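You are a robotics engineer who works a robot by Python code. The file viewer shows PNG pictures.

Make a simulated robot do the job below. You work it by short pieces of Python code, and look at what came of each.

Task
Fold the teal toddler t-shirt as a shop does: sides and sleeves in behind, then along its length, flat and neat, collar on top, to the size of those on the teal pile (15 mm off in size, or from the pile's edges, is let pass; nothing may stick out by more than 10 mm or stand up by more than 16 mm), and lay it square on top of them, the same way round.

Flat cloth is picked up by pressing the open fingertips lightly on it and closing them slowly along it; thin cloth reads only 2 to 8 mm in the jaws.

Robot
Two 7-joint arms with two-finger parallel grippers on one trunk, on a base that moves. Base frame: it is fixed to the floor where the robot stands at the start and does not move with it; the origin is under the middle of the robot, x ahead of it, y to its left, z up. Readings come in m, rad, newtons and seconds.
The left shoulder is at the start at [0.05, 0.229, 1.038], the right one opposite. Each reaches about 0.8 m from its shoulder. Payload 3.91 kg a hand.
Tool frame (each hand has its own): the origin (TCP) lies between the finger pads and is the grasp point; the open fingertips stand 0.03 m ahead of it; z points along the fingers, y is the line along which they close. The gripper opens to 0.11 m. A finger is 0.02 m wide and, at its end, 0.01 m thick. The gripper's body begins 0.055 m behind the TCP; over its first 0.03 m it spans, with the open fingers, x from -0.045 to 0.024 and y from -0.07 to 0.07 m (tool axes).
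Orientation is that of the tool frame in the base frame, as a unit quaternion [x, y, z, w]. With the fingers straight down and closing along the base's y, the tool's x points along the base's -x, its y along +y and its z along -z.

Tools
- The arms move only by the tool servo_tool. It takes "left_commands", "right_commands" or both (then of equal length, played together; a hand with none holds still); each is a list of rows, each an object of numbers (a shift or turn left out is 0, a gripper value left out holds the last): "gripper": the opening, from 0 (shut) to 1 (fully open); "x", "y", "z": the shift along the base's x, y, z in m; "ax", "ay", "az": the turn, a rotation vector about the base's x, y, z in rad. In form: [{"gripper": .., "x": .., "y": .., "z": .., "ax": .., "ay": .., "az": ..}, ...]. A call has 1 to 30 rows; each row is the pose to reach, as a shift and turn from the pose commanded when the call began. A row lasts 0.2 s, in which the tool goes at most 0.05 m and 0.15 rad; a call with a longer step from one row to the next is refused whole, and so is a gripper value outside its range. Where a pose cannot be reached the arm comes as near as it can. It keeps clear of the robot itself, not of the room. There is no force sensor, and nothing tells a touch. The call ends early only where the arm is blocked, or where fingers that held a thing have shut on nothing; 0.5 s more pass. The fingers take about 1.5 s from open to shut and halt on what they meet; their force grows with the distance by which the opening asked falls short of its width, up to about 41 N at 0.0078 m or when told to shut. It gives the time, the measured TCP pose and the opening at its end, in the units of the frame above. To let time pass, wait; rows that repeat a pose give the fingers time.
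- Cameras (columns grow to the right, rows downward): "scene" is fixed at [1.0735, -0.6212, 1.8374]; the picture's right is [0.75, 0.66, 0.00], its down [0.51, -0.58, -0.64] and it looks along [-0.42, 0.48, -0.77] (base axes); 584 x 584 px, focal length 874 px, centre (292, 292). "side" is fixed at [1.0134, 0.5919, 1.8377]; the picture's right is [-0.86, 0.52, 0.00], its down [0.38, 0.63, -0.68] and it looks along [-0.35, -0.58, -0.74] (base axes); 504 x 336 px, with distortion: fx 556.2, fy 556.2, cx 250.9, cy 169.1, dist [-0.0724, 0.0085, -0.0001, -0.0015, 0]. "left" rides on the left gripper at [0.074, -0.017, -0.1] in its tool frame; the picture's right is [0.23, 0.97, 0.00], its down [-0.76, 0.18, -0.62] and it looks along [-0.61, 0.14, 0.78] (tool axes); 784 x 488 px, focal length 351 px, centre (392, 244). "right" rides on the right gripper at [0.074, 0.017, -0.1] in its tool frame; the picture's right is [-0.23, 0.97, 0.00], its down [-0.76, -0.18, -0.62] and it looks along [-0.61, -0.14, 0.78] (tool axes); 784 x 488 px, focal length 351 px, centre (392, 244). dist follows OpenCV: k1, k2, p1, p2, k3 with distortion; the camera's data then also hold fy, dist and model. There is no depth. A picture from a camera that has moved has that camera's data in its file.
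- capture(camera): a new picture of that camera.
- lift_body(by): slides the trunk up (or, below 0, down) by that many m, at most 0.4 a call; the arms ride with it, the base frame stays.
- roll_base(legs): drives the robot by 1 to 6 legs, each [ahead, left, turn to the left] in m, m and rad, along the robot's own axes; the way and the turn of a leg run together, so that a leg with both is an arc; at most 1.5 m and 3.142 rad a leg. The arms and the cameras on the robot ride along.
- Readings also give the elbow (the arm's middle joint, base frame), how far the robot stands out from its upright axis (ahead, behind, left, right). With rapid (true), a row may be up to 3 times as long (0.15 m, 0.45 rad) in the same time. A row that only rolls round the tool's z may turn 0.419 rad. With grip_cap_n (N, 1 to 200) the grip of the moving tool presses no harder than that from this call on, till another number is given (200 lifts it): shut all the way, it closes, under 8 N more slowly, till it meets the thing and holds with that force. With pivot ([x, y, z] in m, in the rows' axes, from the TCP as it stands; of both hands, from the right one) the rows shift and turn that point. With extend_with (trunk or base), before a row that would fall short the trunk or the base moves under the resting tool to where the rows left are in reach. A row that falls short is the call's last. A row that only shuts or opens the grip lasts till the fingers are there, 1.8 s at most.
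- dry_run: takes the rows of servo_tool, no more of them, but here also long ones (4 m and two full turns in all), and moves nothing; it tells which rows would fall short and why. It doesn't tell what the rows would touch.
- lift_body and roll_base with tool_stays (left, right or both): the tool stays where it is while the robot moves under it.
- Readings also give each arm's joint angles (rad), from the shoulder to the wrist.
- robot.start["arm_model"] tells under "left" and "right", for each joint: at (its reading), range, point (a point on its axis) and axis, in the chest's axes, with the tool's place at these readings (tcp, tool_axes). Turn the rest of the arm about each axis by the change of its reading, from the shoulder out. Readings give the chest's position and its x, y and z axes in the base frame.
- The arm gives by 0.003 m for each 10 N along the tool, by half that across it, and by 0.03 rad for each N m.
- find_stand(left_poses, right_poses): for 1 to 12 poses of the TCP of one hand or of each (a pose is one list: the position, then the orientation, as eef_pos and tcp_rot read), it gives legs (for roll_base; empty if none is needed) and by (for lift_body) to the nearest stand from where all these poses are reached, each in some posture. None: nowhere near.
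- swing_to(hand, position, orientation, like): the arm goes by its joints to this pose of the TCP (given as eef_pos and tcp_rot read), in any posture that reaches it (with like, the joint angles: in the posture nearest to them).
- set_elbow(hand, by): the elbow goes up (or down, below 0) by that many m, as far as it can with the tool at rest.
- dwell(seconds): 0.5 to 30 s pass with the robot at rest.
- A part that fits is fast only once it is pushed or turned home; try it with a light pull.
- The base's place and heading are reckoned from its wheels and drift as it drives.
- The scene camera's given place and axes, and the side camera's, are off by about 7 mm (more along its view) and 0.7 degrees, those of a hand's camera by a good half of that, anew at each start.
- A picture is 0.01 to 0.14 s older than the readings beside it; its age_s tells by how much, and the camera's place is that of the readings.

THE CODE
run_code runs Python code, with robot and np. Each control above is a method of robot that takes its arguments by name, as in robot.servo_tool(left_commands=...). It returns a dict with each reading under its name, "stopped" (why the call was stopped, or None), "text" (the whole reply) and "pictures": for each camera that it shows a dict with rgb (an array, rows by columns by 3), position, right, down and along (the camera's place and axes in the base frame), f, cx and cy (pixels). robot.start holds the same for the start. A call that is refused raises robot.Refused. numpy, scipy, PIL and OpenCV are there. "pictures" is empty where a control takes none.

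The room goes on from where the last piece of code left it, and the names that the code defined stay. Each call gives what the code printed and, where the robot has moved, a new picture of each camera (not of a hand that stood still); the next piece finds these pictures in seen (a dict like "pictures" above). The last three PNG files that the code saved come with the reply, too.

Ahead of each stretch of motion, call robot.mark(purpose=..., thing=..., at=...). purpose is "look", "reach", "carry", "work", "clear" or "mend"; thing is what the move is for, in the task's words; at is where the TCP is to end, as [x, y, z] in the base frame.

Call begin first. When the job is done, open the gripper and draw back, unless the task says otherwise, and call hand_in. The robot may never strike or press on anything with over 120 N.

Request:
begin()

```text
The code runs in /workdir/runs/start0.
time: 0.0
left_eef_pos: [0.3956, 0.1436, 1.1101]
left_tcp_rot: [-0.004, 1.0, 0.002, 0.0]
left_width: 0.11
left_joint angles: [2.494, 0.572, -1.948, 1.658, -0.813, 1.695, -2.152]
left_elbow: [0.2188, 0.381, 1.2499]
right_eef_pos: [0.3652, -0.2051, 1.0441]
right_tcp_rot: [0.003, 1.0, -0.002, -0.003]
right_width: 0.11
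right_joint angles: [2.335, 0.874, -1.829, 1.963, -0.997, 1.712, -2.07]
right_elbow: [0.2078, -0.455, 1.1829]
trunk travel left (down, up): [-0.258, 0.245]
robot x, y, heading: [0.0016, 0.0004, -0.001]
stands out: [0.44, 0.3, 0.45, 0.52]
chest position: [0.0001, 0.0002, 1.0386]
chest axes: [[1.0, 0.0, 0.0], [0.0, 1.0, 0.0], [0.0, 0.0, 1.0]]
at 0 s; pictures: scene, right, left, side
```

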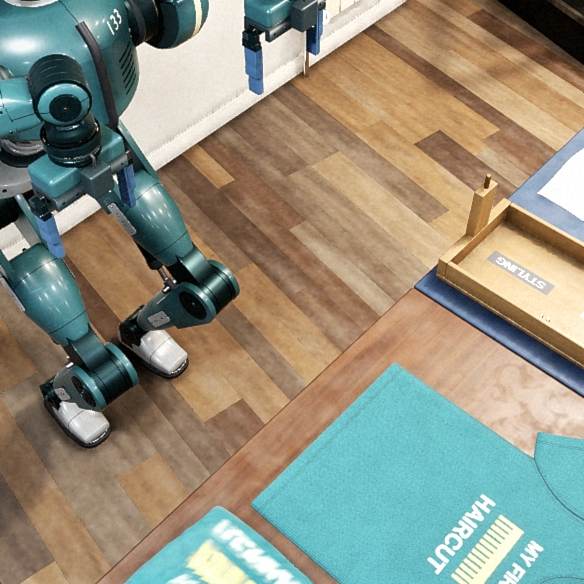

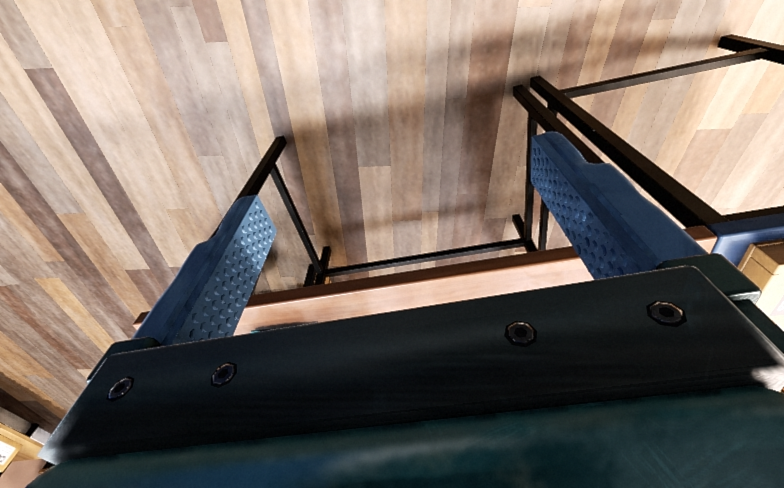

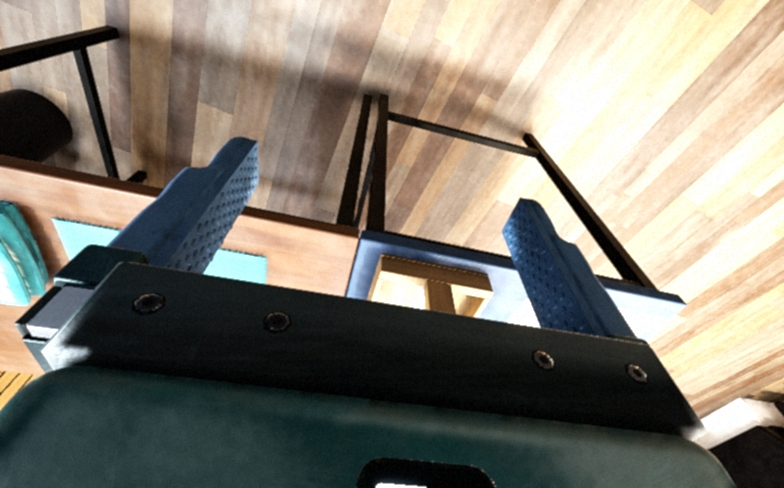

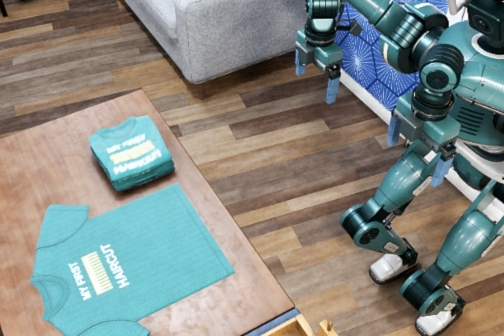

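```python
import numpy as np, cv2, json
from PIL import Image
S=robot.start
print(S.keys())
for k,v in S['pictures'].items():
    print(k,{a:(b if a!='rgb' else b.shape) for a,b in v.items()})
print(S['arm_model'])
P0=S['pictures']
Image.fromarray(P0['side']['rgb']).resize((1512,1008),Image.LANCZOS).save('side_big.png')
Image.fromarray(P0['scene']['rgb']).resize((1168,1168),Image.LANCZOS).save('scene_big.png')
print(S['text'])
```

```text
dict_keys(['stopped', 'text', 'time', 'left_eef_pos', 'left_tcp_rot', 'left_width', 'left_joint angles', 'left_elbow', 'right_eef_pos', 'right_tcp_rot', 'right_width', 'right_joint angles', 'right_elbow', 'trunk travel left (down, up)', 'robot x, y, heading', 'stands out', 'chest position', 'chest axes', 'pictures', 'arm_model'])
scene {'position': array([ 1.0735, -0.6212,  1.8374]), 'right': array([0.7531, 0.6579, 0.    ]), 'down': array([ 0.5064, -0.5796, -0.6385]), 'along': array([-0.42  ,  0.4808, -0.7697]), 'f': 874.5, 'cx': 292.0, 'cy': 292.0, 'age_s': 0.054, 'rgb': (584, 584, 3)}
right {'position': array([ 0.2916, -0.1868,  1.1456]), 'right': array([ 0.2347,  0.9721, -0.0042]), 'down': array([ 0.7633, -0.1816,  0.6201]), 'along': array([ 0.602 , -0.1488, -0.7845]), 'f': 351.4, 'cx': 392.0, 'cy': 244.0, 'age_s': 0.042, 'rgb': (488, 784, 3)}
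left {'position': array([0.3223, 0.125 , 1.2091]), 'right': array([-0.2338,  0.9722,  0.0039]), 'down': array([0.7603, 0.1804, 0.624 ]), 'along': array([ 0.606 ,  0.1489, -0.7814]), 'f': 351.4, 'cx': 392.0, 'cy': 244.0, 'age_s': 0.022, 'rgb': (488, 784, 3)}
side {'position': array([1.0134, 0.5919, 1.8377]), 'right': array([-0.8559,  0.5172,  0.    ]), 'down': array([ 0.3805,  0.6297, -0.6772]), 'along': array([-0.3502, -0.5796, -0.7358]), 'f': 556.2, 'cx': 250.9, 'cy': 169.1, 'fy': 556.2, 'dist': array([-0.0724,  0.0085, -0.0001, -0.0015,  0.    ]), 'model': 'radial', 'age_s': 0.049, 'rgb': (336, 504, 3)}
{'left': {'at': [2.4946, 0.57229, -1.94744, 1.65806, -0.81263, 1.69437, -2.15217], 'range': [[-1.15192, 2.96706], [-0.40143, 2.56563], [-2.56563, 2.56563], [0.03491, 2.51327], [-2.86234, 2.86234], [-2.00713, 2.00713], [-3.00197, 3.00197]], 'point': [[0.05, 0.1646, 0.0], [0.05, 0.229, 0.0], [0.0971, 0.2794, 0.0624], [0.219, 0.3813, 0.2115], [0.283, 0.3114, 0.2368], [0.3953, 0.1429, 0.2615], [0.3954, 0.1431, 0.2065]], 'axis': [[0.0, -1.0, 0.0], [-0.7979, 0.0, 0.6028], [-0.5067, -0.5416, -0.6708], [0.6219, 0.3092, -0.7195], [-0.5506, 0.826, -0.121], [0.8319, 0.5549, 0.002], [-0.0004, -0.003, 1.0]], 'slides': [False, False, False, False, False, False, False], 'tcp': [0.3954, 0.1435, 0.0715], 'tool_axes': [[-1.0, -0.0069, -0.0004], [-0.0069, 1.0, 0.003], [0.0004, 0.003, -1.0]]}, 'right': {'at': [2.33612, 0.87476, -1.82876, 1.96297, -0.99658, 1.71199, -2.06996], 'range': [[-1.15192, 2.96706], [-0.40143, 2.56563], [-2.56563, 2.56563], [0.03491, 2.51327], [-2.86234, 2.86234], [-2.00713, 2.00713], [-3.00197, 3.00197]], 'point': [[0.05, -0.1646, 0.0], [0.05, -0.229, 0.0], [0.093, -0.3004, 0.0413], [0.2076, -0.4545, 0.1443], [0.2678, -0.3808, 0.168], [0.3659, -0.2041, 0.1956], [0.3657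, -0.2043, 0.1406]], 'axis': [[0.0, -1.0, 0.0], [0.6927, 0.0, -0.7212], [0.4624, -0.7674, 0.4441], [-0.5286, 0.1636, 0.833], [0.4811, 0.8662, 0.1352], [-0.8743, 0.4853, 0.0019], [-0.0044, -0.004, -1.0]], 'slides': [False, False, False, False, False, False, False], 'tcp': [0.3651, -0.2049, 0.0056], 'tool_axes': [[-1.0, 0.0076, 0.0044], [0.0076, 1.0, -0.004], [-0.0044, -0.004, -1.0]]}}
time: 0.0
left_eef_pos: [0.3956, 0.1436, 1.1101]
left_tcp_rot: [-0.004, 1.0, 0.002, 0.0]
left_width: 0.11
left_joint angles: [2.494, 0.572, -1.948, 1.658, -0.813, 1.695, -2.152]
left_elbow: [0.2188, 0.381, 1.2499]
right_eef_pos: [0.3652, -0.2051, 1.0441]
right_tcp_rot: [0.003, 1.0, -0.002, -0.003]
right_width: 0.11
right_joint angles: [2.335, 0.874, -1.829, 1.963, -0.997, 1.712, -2.07]
right_elbow: [0.2078, -0.455, 1.1829]
trunk travel left (down, up): [-0.258, 0.245]
robot x, y, heading: [0.0016, 0.0004, -0.001]
stands out: [0.44, 0.3, 0.45, 0.52]
chest position: [0.0001, 0.0002, 1.0386]
chest axes: [[1.0, 0.0, 0.0], [0.0, 1.0, 0.0], [0.0, 0.0, 1.0]]
at 0 s; pictures: side_big.png, scene_big.png
```

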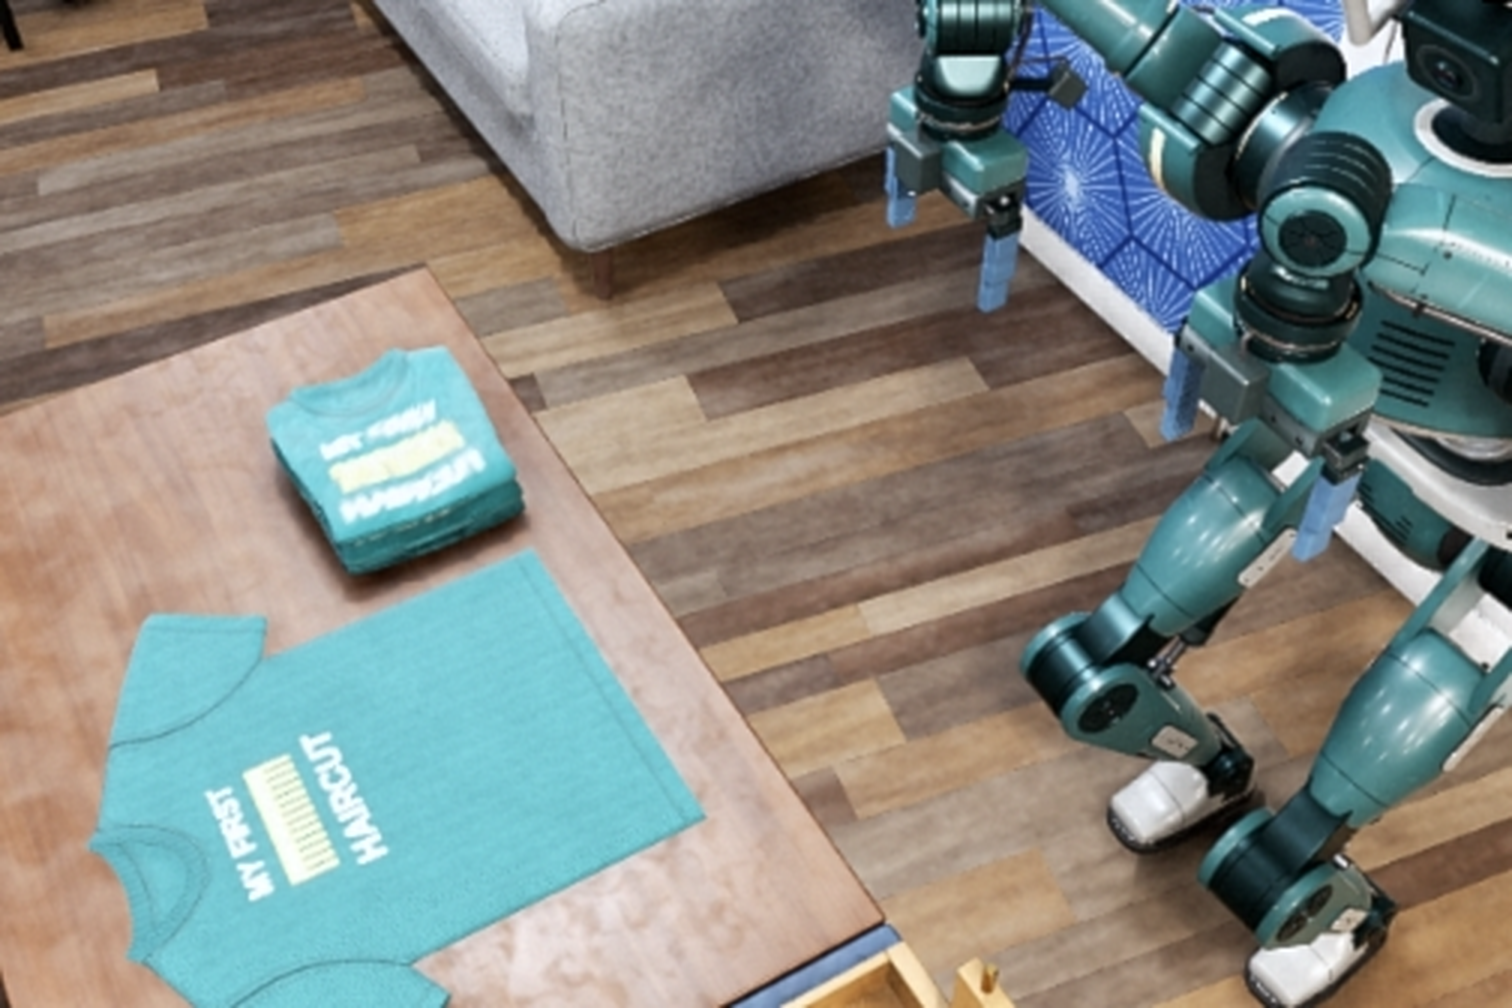

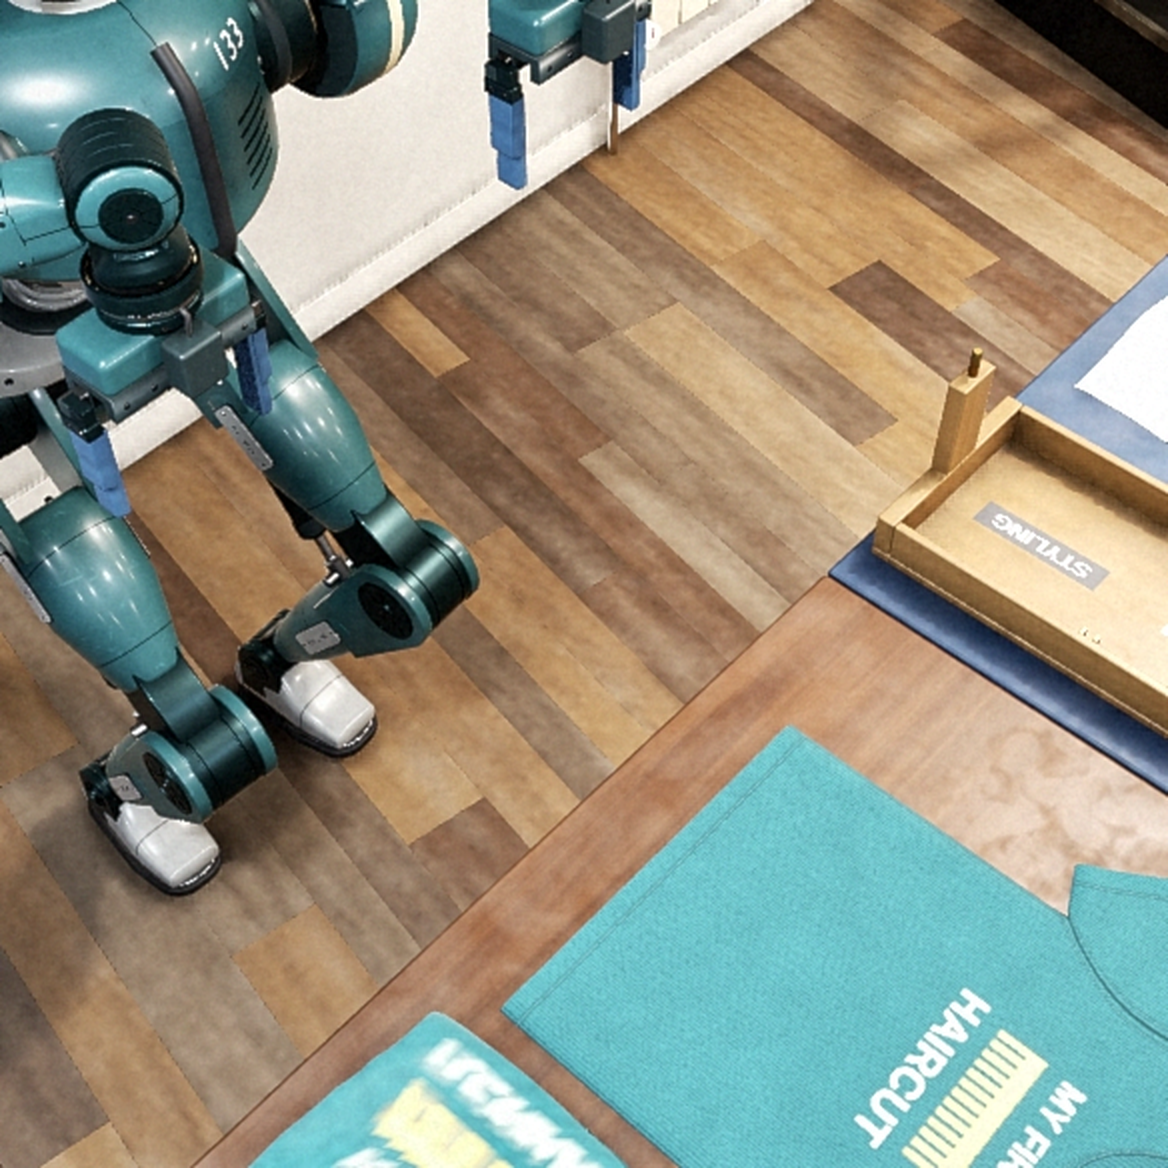

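```python
def ray(c,u,v):
    fy=c.get('fy',c['f'])
    x=(u-c['cx'])/c['f']; y=(v-c['cy'])/fy
    if 'dist' in c:
        K=np.array([[c['f'],0,c['cx']],[0,fy,c['cy']],[0,0,1]])
        x,y=cv2.undistortPoints(np.array([[[u,v]]],float),K,np.array(c['dist'],float))[0,0]
    d=c['along']+x*c['right']+y*c['down']
    return np.array(c['position'],float),d/np.linalg.norm(d)
def onz(c,u,v,z):
    o,d=ray(c,u,v); return o+d*(z-o[2])/d[2]
def proj(c,P):
    P=np.atleast_2d(np.array(P,float))-c['position']
    x=P@c['right']/(P@c['along']); y=P@c['down']/(P@c['along'])
    if 'dist' in c:
        k1,k2,p1,p2,k3=c['dist']; r2=x*x+y*y; f=1+k1*r2+k2*r2*r2+k3*r2**3
        x,y=x*f+2*p1*x*y+p2*(r2+2*x*x), y*f+p1*(r2+2*y*y)+2*p2*x*y
    return np.stack([c['cx']+c['f']*x,c['cy']+c.get('fy',c['f'])*y],1)
def tri(*obs):
    A=np.zeros((3,3));b=np.zeros(3);R=[]
    for c,u,v in obs:
        o,d=ray(c,u,v);M=np.eye(3)-np.outer(d,d);A+=M;b+=M@o;R.append((o,M))
    p=np.linalg.solve(A,b)
    return p,[float(np.linalg.norm(M@(p-o))) for o,M in R]
np.set_printoptions(precision=4,suppress=True)
sc,sd=P0['scene'],P0['side']
for n,a,b in [('hemR',(502,1007),(533,548)),('hemL',(792,726),(705,820)),('tablec',(829,576),(886,922)),('pitL',(1068,915),(412,965)),('slvL',(1076,865),(449,994)),('peg',(977,350),(992,965)),('H',(972,989),(385,853)),('T',(878,1150),(328,735))]:
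    print(n,tri((sc,a[0]/2,a[1]/2),(sd,b[0]/3,b[1]/3)))
def ortho(c,z,x0,x1,y0,y1,s=2000):
    # picture: up=+x, left=+y
    xs=x1-(np.arange(int((x1-x0)*s))+.5)/s; ys=y1-(np.arange(int((y1-y0)*s))+.5)/s
    X,Y=np.meshgrid(xs,ys,indexing='ij')
    Pw=np.stack([X.ravel(),Y.ravel(),np.full(X.size,z)],1)
    uv=proj(c,Pw)
    uv[((Pw-c['position'])@c['along'])<0.01]=-100
    uv=uv.reshape(X.shape+(2,)).astype(np.float32)-0.5
    return cv2.remap(c['rgb'],uv[...,0],uv[...,1],cv2.INTER_CUBIC)
def grid(im,x0,x1,y0,y1,s=2000,step=0.05):
    im=im.copy()
    ov=im.copy()
    for x in np.arange(np.ceil(x0/step)*step,x1,step):
        r=int((x1-x)*s); cv2.line(ov,(0,r),(im.shape[1],r),(0,0,0),1)
    for y in np.arange(np.ceil(y0/step)*step,y1,step):
        q=int((y1-y)*s); cv2.line(ov,(q,0),(q,im.shape[0]),(0,0,0),1)
    im=cv2.addWeighted(im,0.65,ov,0.35,0)
    for x in np.arange(np.ceil(x0/step)*step,x1,step):
        cv2.putText(im,'%.2f'%x,(2,int((x1-x)*s)-2),0,0.45,(255,255,0),1)
    for y in np.arange(np.ceil(y0/step)*step,y1,step):
        cv2.putText(im,'%.2f'%y,(int((y1-y)*s)+2,12),0,0.45,(255,255,0),1)
    return im
```

```text
hemR (array([ 0.7012, -0.2753,  0.8057]), [0.0006949589436637583, 0.0006949589436637774])
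hemL (array([0.7095, 0.0223, 0.805 ]), [0.00034200888952707015, 0.00034200888952696704])
tablec (array([0.6441, 0.1565, 0.8019]), [0.0014132292473815144, 0.001413229247381475])
pitL (array([0.9378, 0.0197, 0.8056]), [0.001553447004631571, 0.0015534470046316014])
slvL (array([0.924 , 0.0538, 0.8094]), [0.00010667252859948028, 0.0001066725285993838])
peg (array([0.6661, 0.2794, 0.9651]), [0.0012668901069297382, 0.0012668901069297536])
H (array([ 0.9197, -0.0687,  0.8082]), [0.0016492080085555088, 0.0016492080085555461])
T (array([ 0.9249, -0.1913,  0.7984]), [0.010662599934068685, 0.010662599934068904])
at 0 s; pictures: none, as the robot has not moved
```

```python
B=(0.6,1.25,-0.7,0.25)
Image.fromarray(grid(ortho(sd,0.805,*B,s=1500),*B,s=1500)).save('o1.png')
Image.fromarray(grid(ortho(sc,0.805,*B,s=1500),*B,s=1500)).save('o2.png')
Image.fromarray(sd['rgb'][100:205,75:190]).resize((1150,1050),Image.BICUBIC).save('o3.png')
```

```text
at 0 s; pictures: o1.png, o2.png, o3.png
```

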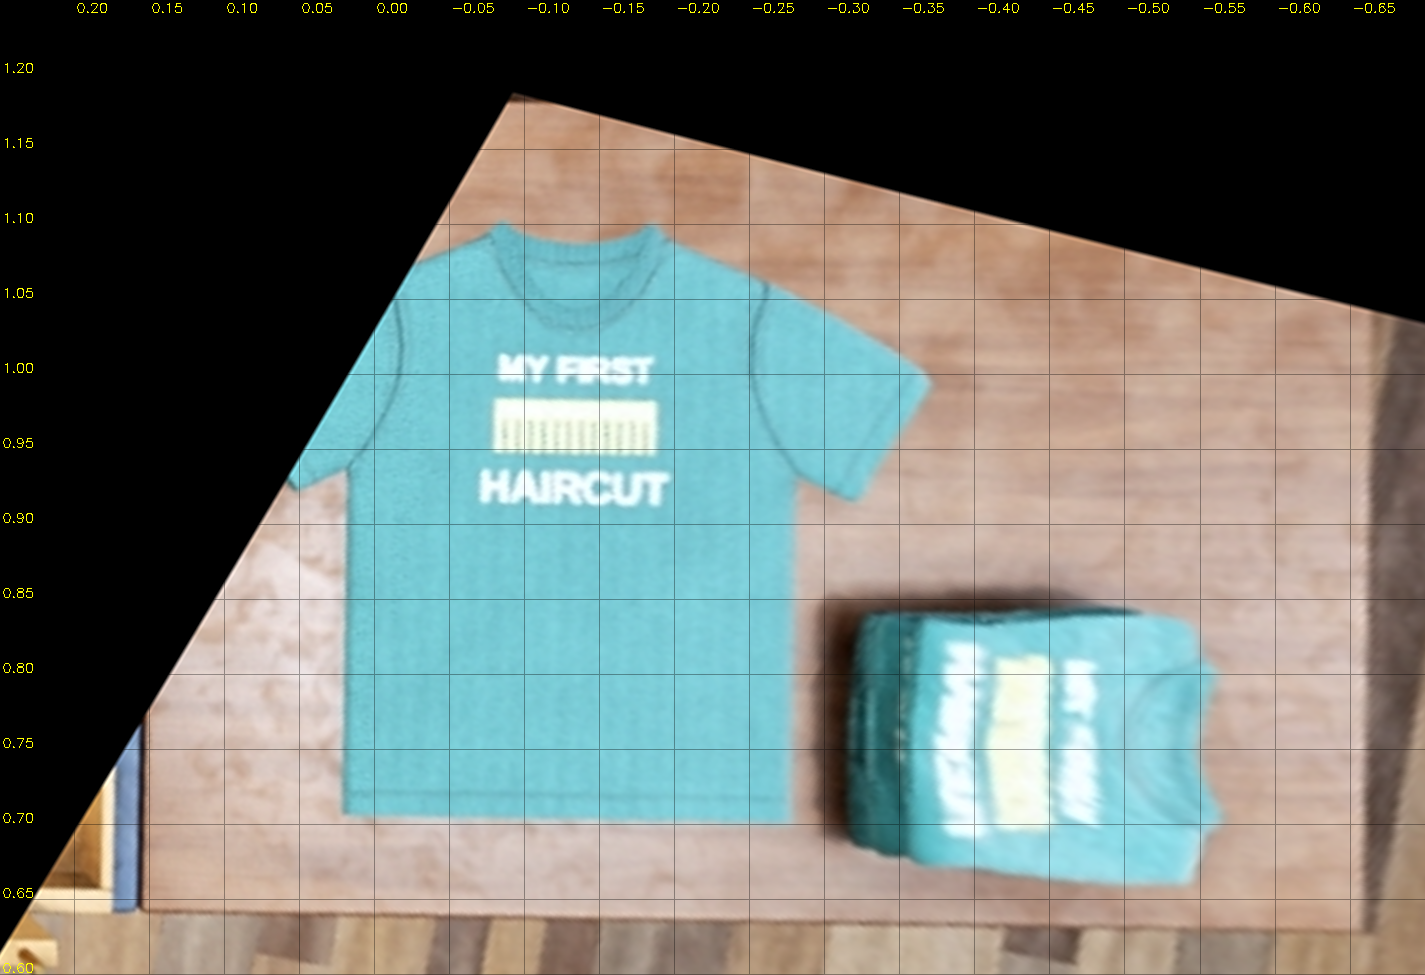

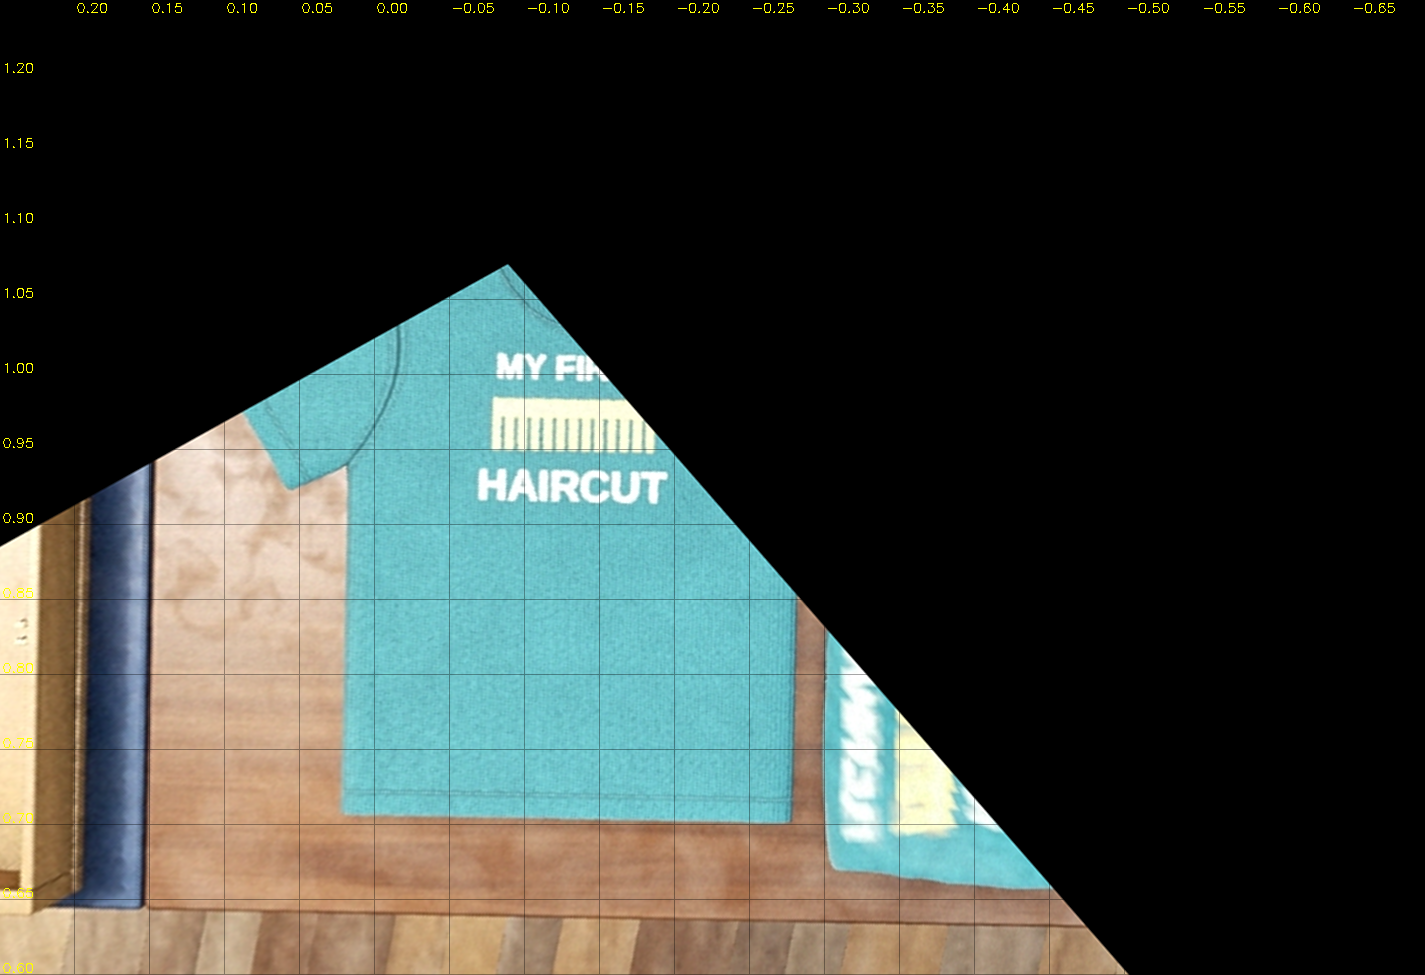

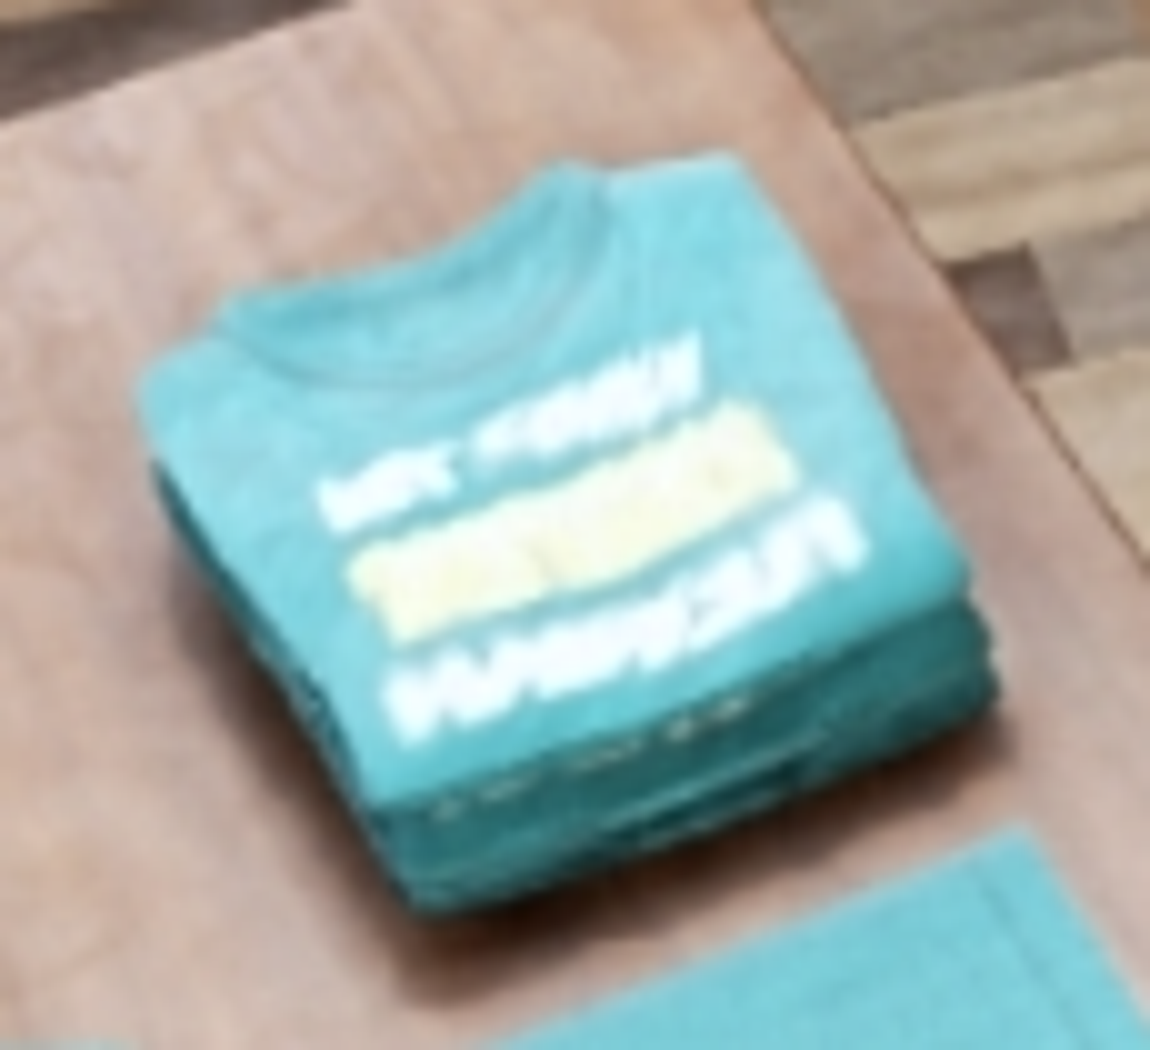

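```python
scm=dict(sc); 
for k in ['position','right','down','along']: scm[k]=np.array(sc[k])*[1,-1,1]
print('knee outer',tri((scm,172/2,785/2),(sd,1305/3,915/3)))
print('knee inner',tri((scm,388/2,608/2),(sd,1105/3,708/3)))
print('thigh plate',tri((scm,243/2,437/2),(sd,1268/3,560/3)))
print('toe',tri((sc,360/2,745/2),(sd,1262/3,1005/3)),tri((sc,200/2,885/2),(sd,1122/3,845/3)))
from scipy.spatial.transform import Rotation as Rot
def Q(yaw=0,tilt=(0,0,0)):
    return (Rot.from_rotvec(tilt)*Rot.from_rotvec([0,0,yaw])*Rot.from_quat([0,1,0,0]))
for pitch in [0,-0.3,-0.5]:
    try:
        r=robot.find_stand(left_poses=[[1.07,-0.053,0.83]+list(Q(0,(0,pitch,0)).as_quat())],right_poses=[[0.72,-0.045,0.83]+list(Q(np.pi).as_quat())])
        print(r['text'])
    except Exception as e: print(e)
B2=(0.62,0.9,-0.58,-0.26)
a=grid(ortho(sd,0.857,*B2,s=2500),*B2,s=2500);b=grid(ortho(sc,0.857,*B2,s=2500),*B2,s=2500)
Image.fromarray(np.hstack([a,b])).save('o1.png')
```

```text
knee outer (array([0.2365, 0.2267, 0.5371]), [0.007368659268385497, 0.007368659268385461])
knee inner (array([ 0.2895, -0.0013,  0.6148]), [0.005156489074437542, 0.005156489074437752])
thigh plate (array([0.1683, 0.03  , 0.7763]), [0.004087855536965189, 0.004087855536965156])
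toe (array([ 0.0295,  0.1428, -0.0078]), [0.0021059567454156138, 0.0021059567454155734]) (array([ 0.0255, -0.1222, -0.0186]), [0.0028186106795467757, 0.0028186106795468793])
legs: [[0.45, -0.15, 0.0], [0.0, 0.0, -0.262]]
by: 0.0
legs: [[0.45, -0.15, 0.0], [0.0, 0.0, -0.262]]
by: 0.0
legs: [[0.45, -0.225, 0.0]]
by: 0.0
at 0 s; pictures: scene, side, o1.png
```

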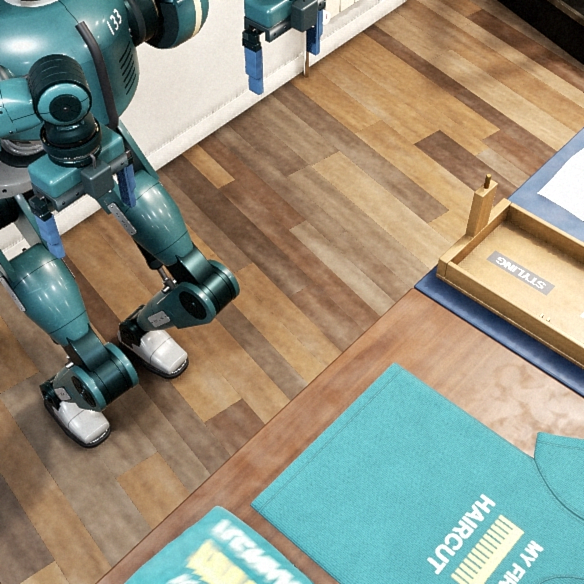

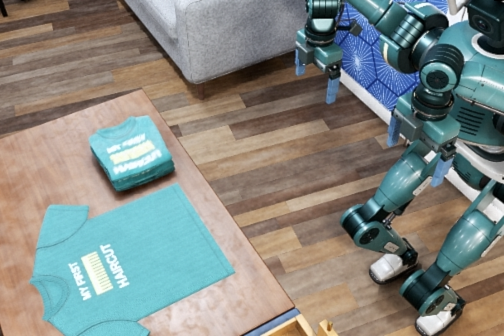

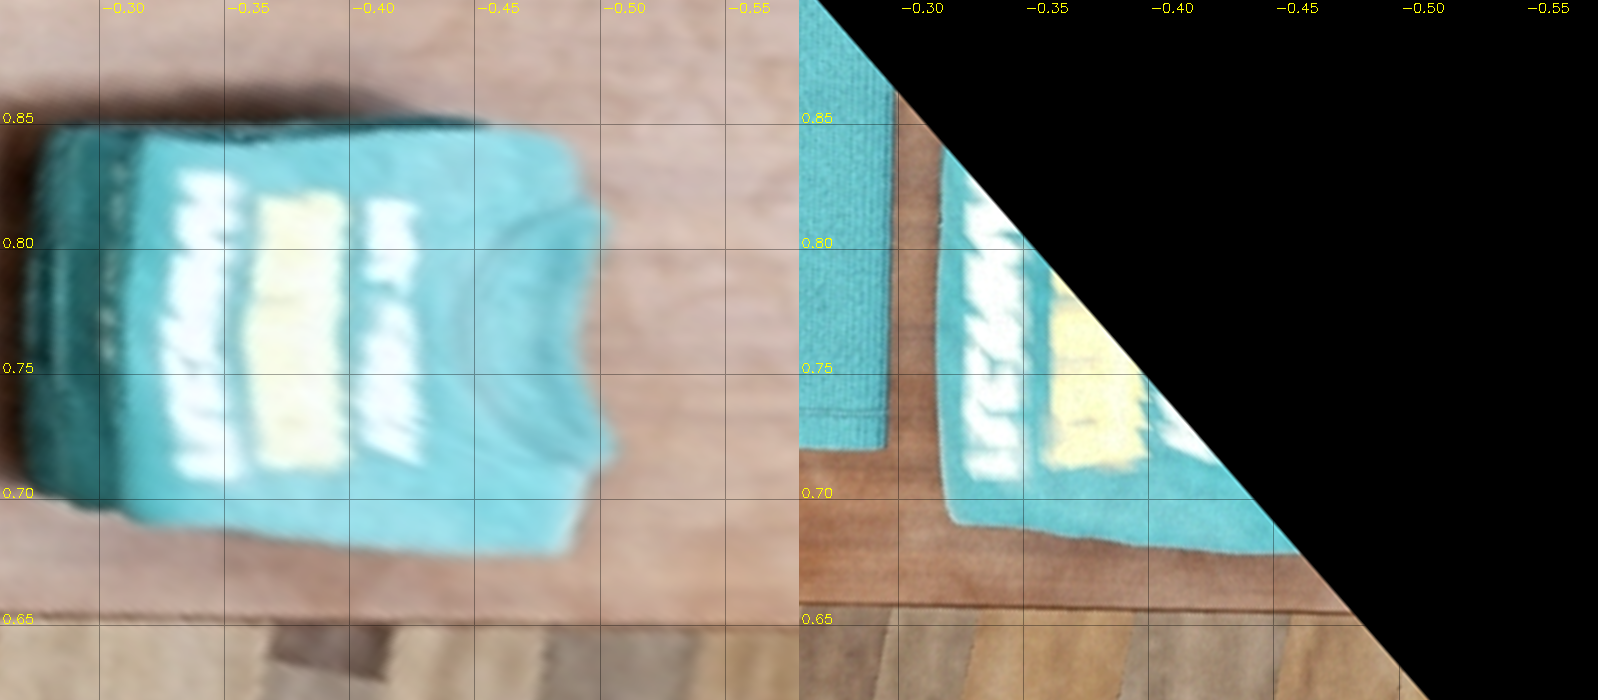

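```python
def ony(c,u,v,y):
    o,d=ray(c,u,v); return o+d*(y-o[1])/d[1]
print('kneeL barrel',tri((sc,425/2,575/2),(sd,1270/3,890/3)))
print('kneeR barrel',tri((sc,205/2,755/2),(sd,1078/3,675/3)))
for p in [(265,300),(315,350),(345,420),(385,490),(460,545),(478,590)]: print(ony(sc,p[0]/2,p[1]/2,0.13))
for p in [(1235,430),(1170,510),(1125,590),(1025,660)]: print(ony(sd,p[0]/3,p[1]/3,-0.13))
AM=S['arm_model']
def fk(h,q,allp=False):
    m=AM[h]; R=np.eye(3); t=np.zeros(3); pts=[];axs=[]
    for i in range(7):
        p=R@np.array(m['point'][i])+t; a=R@np.array(m['axis'][i]); a/=np.linalg.norm(a)
        pts.append(p);axs.append(a)
        Ri=Rot.from_rotvec(a*(q[i]-m['at'][i])).as_matrix()
        R=Ri@R; t=Ri@(t-p)+p
    T=R@np.array(m['tcp'])+t; A=R@np.array(m['tool_axes']).T
    return (T,A,np.array(pts),np.array(axs)) if allp else (T,A)
def ik(h,p,Rm,q0,it=200):
    m=AM[h]; lo,hi=np.array(m['range']).T; q=np.array(q0,float)
    for _ in range(it):
        T,A,pts,axs=fk(h,q,True)
        e=np.r_[p-T,0.3*Rot.from_matrix(Rm@A.T).as_rotvec()]
        if np.linalg.norm(e)<2e-4: break
        J=np.vstack([np.cross(axs,T-pts).T,0.3*axs.T])
        dq=J.T@np.linalg.solve(J@J.T+1e-4*np.eye(6),e)
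        dq*=min(1,0.2/np.abs(dq).max())
        q=np.clip(q+dq,lo+0.03,hi-0.03)
    return q,np.linalg.norm(e)
def chest(p,Rq,base):
    bx,by,th,cz=base; Rb=Rot.from_rotvec([0,0,th])
    return Rb.inv().apply(np.array(p)-[bx,by,cz]),(Rb.inv()*Rq).as_matrix()
def test(h,seq,base,q0=None):
    q=np.array(AM[h]['at'] if q0 is None else q0)
    for p,Rq in seq:
        q,e=ik(h,*chest(p,Rq,base),q)
        el=Rot.from_rotvec([0,0,base[2]]).apply(fk(h,q,True)[2][3])+[base[0],base[1],base[3]]
        print(h,np.round(p,3),'err %.3f'%e,np.round(q,2),'elbow',np.round(el,2))
base=(0.44,-0.17,0,1.0386)
test('left',[([1.07,-0.053,0.83],Q(0,(0,-0.3,0))),([1.07,-0.053,0.83],Q(0)),([0.95,0,1.15],Q(0.4)),([0.72,0.1,1.15],Q(np.pi/2)),([0.97,0.1,0.83],Q(np.pi/2))],base)
test('right',[([0.72,-0.25,1.0],Q(-1.5)),([0.72,-0.045,0.83],Q(-np.pi)),([0.72,-0.1,1.15],Q(-np.pi+0.4)),([0.72,-0.26,1.15],Q(-np.pi/2)),([0.97,-0.26,0.83],Q(-np.pi/2))],base)
```

```text
kneeL barrel (array([0.1691, 0.1615, 0.4214]), [0.002400039010955558, 0.0024000390109554])
kneeR barrel (array([ 0.1649, -0.141 ,  0.4177]), [0.001640583419205584, 0.001640583419205588])
[0.0174 0.13   0.7376]
[0.0817 0.13   0.713 ]
[0.1112 0.13   0.6398]
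[0.1576 0.13   0.5736]
[0.2591 0.13   0.568 ]
[0.2796 0.13   0.5164]
[ 0.0413 -0.13    0.7286]
[ 0.1042 -0.13    0.6515]
[ 0.1398 -0.13    0.5526]
[ 0.2613 -0.13    0.5198]
left [ 1.07  -0.053  0.83 ] err 0.000 [ 1.83  0.26 -2.16  1.13 -1.33  1.01 -2.32] elbow [0.79 0.12 1.1 ]
left [ 1.07  -0.053  0.83 ] err 0.000 [ 1.69  0.09 -2.08  0.65 -1.1   1.38 -2.66] elbow [0.8  0.07 1.07]
left [0.95 0.   1.15] err 0.000 [ 2.35  0.35 -2.    1.01 -0.89  1.86 -2.14] elbow [0.71 0.15 1.24]
left [0.72 0.1  1.15] err 0.000 [ 2.94  0.98 -2.13  1.93 -0.7   1.93 -0.67] elbow [0.54 0.31 1.22]
left [0.97 0.1  0.83] err 0.000 [ 2.    0.66 -2.32  1.46 -1.15  1.16 -0.99] elbow [0.73 0.24 1.13]
right [ 0.72 -0.25  1.  ] err 0.000 [ 2.56  0.5  -1.98  2.2  -0.77  1.26 -0.27] elbow [ 0.65 -0.53  1.27]
right [ 0.72  -0.045  0.83 ] err 0.000 [ 2.3  -0.37 -2.12  1.75 -0.79  0.8   1.58] elbow [ 0.71 -0.27  1.22]
right [ 0.72 -0.1   1.15] err 0.000 [ 2.57  0.04 -1.67  1.45 -0.57  1.65  1.  ] elbow [ 0.66 -0.39  1.3 ]
right [ 0.72 -0.26  1.15] err 0.000 [ 2.34  0.53 -1.39  1.83 -0.74  1.88 -0.07] elbow [ 0.69 -0.54  1.23]
right [ 0.97 -0.26  0.83] err 0.000 [ 1.67  0.37 -1.78  1.36 -1.44  1.42 -0.6 ] elbow [ 0.79 -0.49  1.06]
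at 0 s; pictures: none, as the robot has not moved
```

```python
cr,cl=P0['right'],P0['left']
print('left-front foot',onz(cr,520,90,0.02),onz(cl,368,97,0.02))
print('right-front foot',onz(cr,280,140,0.02),onz(cl,115,33,0.02))
print('back bar',onz(cr,330,271,0.15),onz(cr,520,243,0.15))
print('table corner',onz(cr,717,238,0.80),onz(cl,361,238,0.80),onz(cr,133,327,0.8))
print('hem',onz(cl,52,220,0.805),onz(cl,267,257,0.805))
```

```text
left-front foot [0.6672 0.1163 0.02  ] [0.6689 0.133  0.02  ]
right-front foot [ 0.6424 -0.6582  0.02  ] [ 0.6647 -0.6195  0.02  ]
back bar [ 1.1291 -0.6389  0.15  ] [1.1577 0.0733 0.15  ]
table corner [0.6403 0.1391 0.8   ] [0.6391 0.156  0.8   ] [ 0.6232 -0.6811  0.8   ]
hem [ 0.7032 -0.2675  0.805 ] [0.7038 0.0238 0.805 ]
at 0 s; pictures: none, as the robot has not moved
```

```python
robot.mark(purpose="reach",thing="teal toddler t-shirt",at=[1.07,-0.053,0.835])
r=robot.roll_base(legs=[[0.33,-0.18,0]])
print(r['text']); R1=r
```

```text
time: 2.6
left_eef_pos: [0.728, -0.0405, 1.1098]
left_tcp_rot: [-0.005, 1.0, 0.002, 0.0]
left_width: 0.11
left_joint angles: [2.494, 0.572, -1.948, 1.658, -0.813, 1.695, -2.152]
left_elbow: [0.5511, 0.1971, 1.2499]
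right_eef_pos: [0.6991, -0.389, 1.044]
right_tcp_rot: [0.002, 1.0, -0.002, -0.003]
right_width: 0.11
right_joint angles: [2.335, 0.874, -1.829, 1.963, -0.997, 1.712, -2.07]
right_elbow: [0.543, -0.639, 1.183]
trunk travel left (down, up): [-0.258, 0.245]
robot x, y, heading: [0.3314, -0.1855, 0.009]
stands out: [0.44, 0.3, 0.45, 0.52]
chest position: [0.3332, -0.1855, 1.0384]
chest axes: [[1.0, 0.0043, -0.0001], [-0.0043, 1.0, 0.0002], [0.0001, -0.0002, 1.0]]
at 3 s; pictures: scene, right, left, side
```

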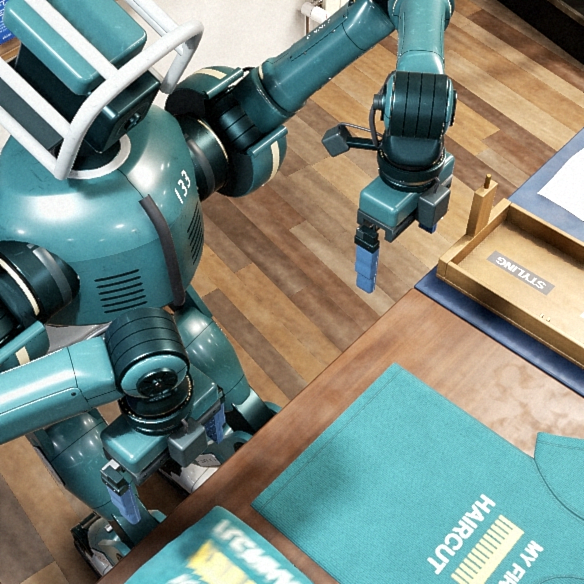

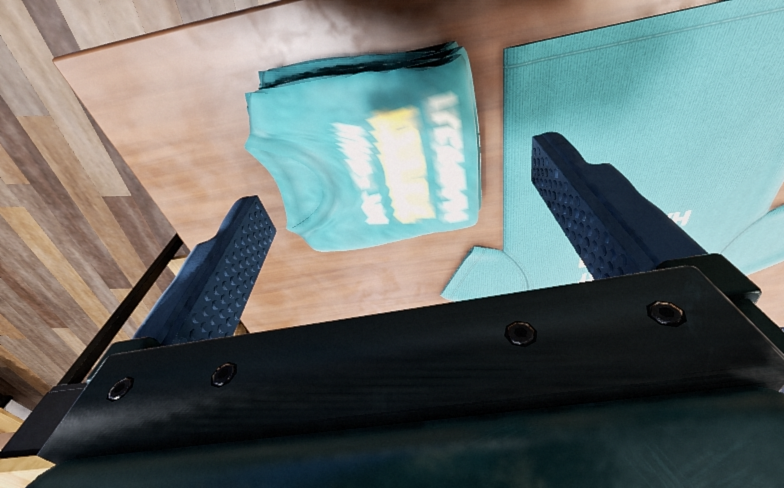

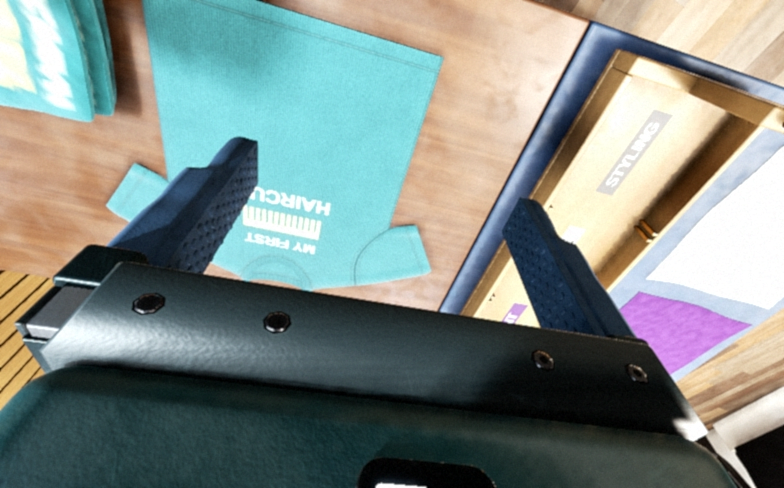

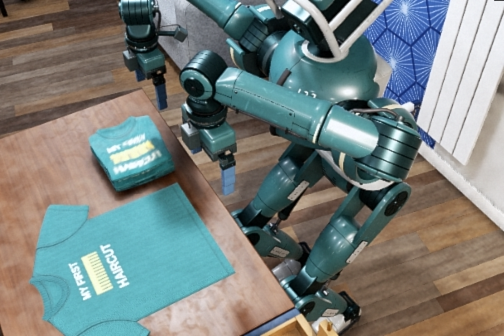

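```python
P1=dict(seen)
cr,cl=P1['right'],P1['left']
B=(0.6,1.2,-0.7,0.25)
Image.fromarray(grid(ortho(cl,0.805,*B,s=1500),*B,s=1500)).save('o1.png')
Image.fromarray(grid(ortho(cr,0.805,*B,s=1500),*B,s=1500)).save('o2.png')
a=grid(ortho(cr,0.857,*B2,s=2500),*B2,s=2500)
b=np.array(Image.fromarray(cr['rgb'][20:265,225:505]).resize((800,700),Image.BICUBIC))
Image.fromarray(np.hstack([a[:700],b[:a.shape[0]]])).save('o3.png')
```

```text
at 3 s; pictures: o1.png, o2.png, o3.png
```

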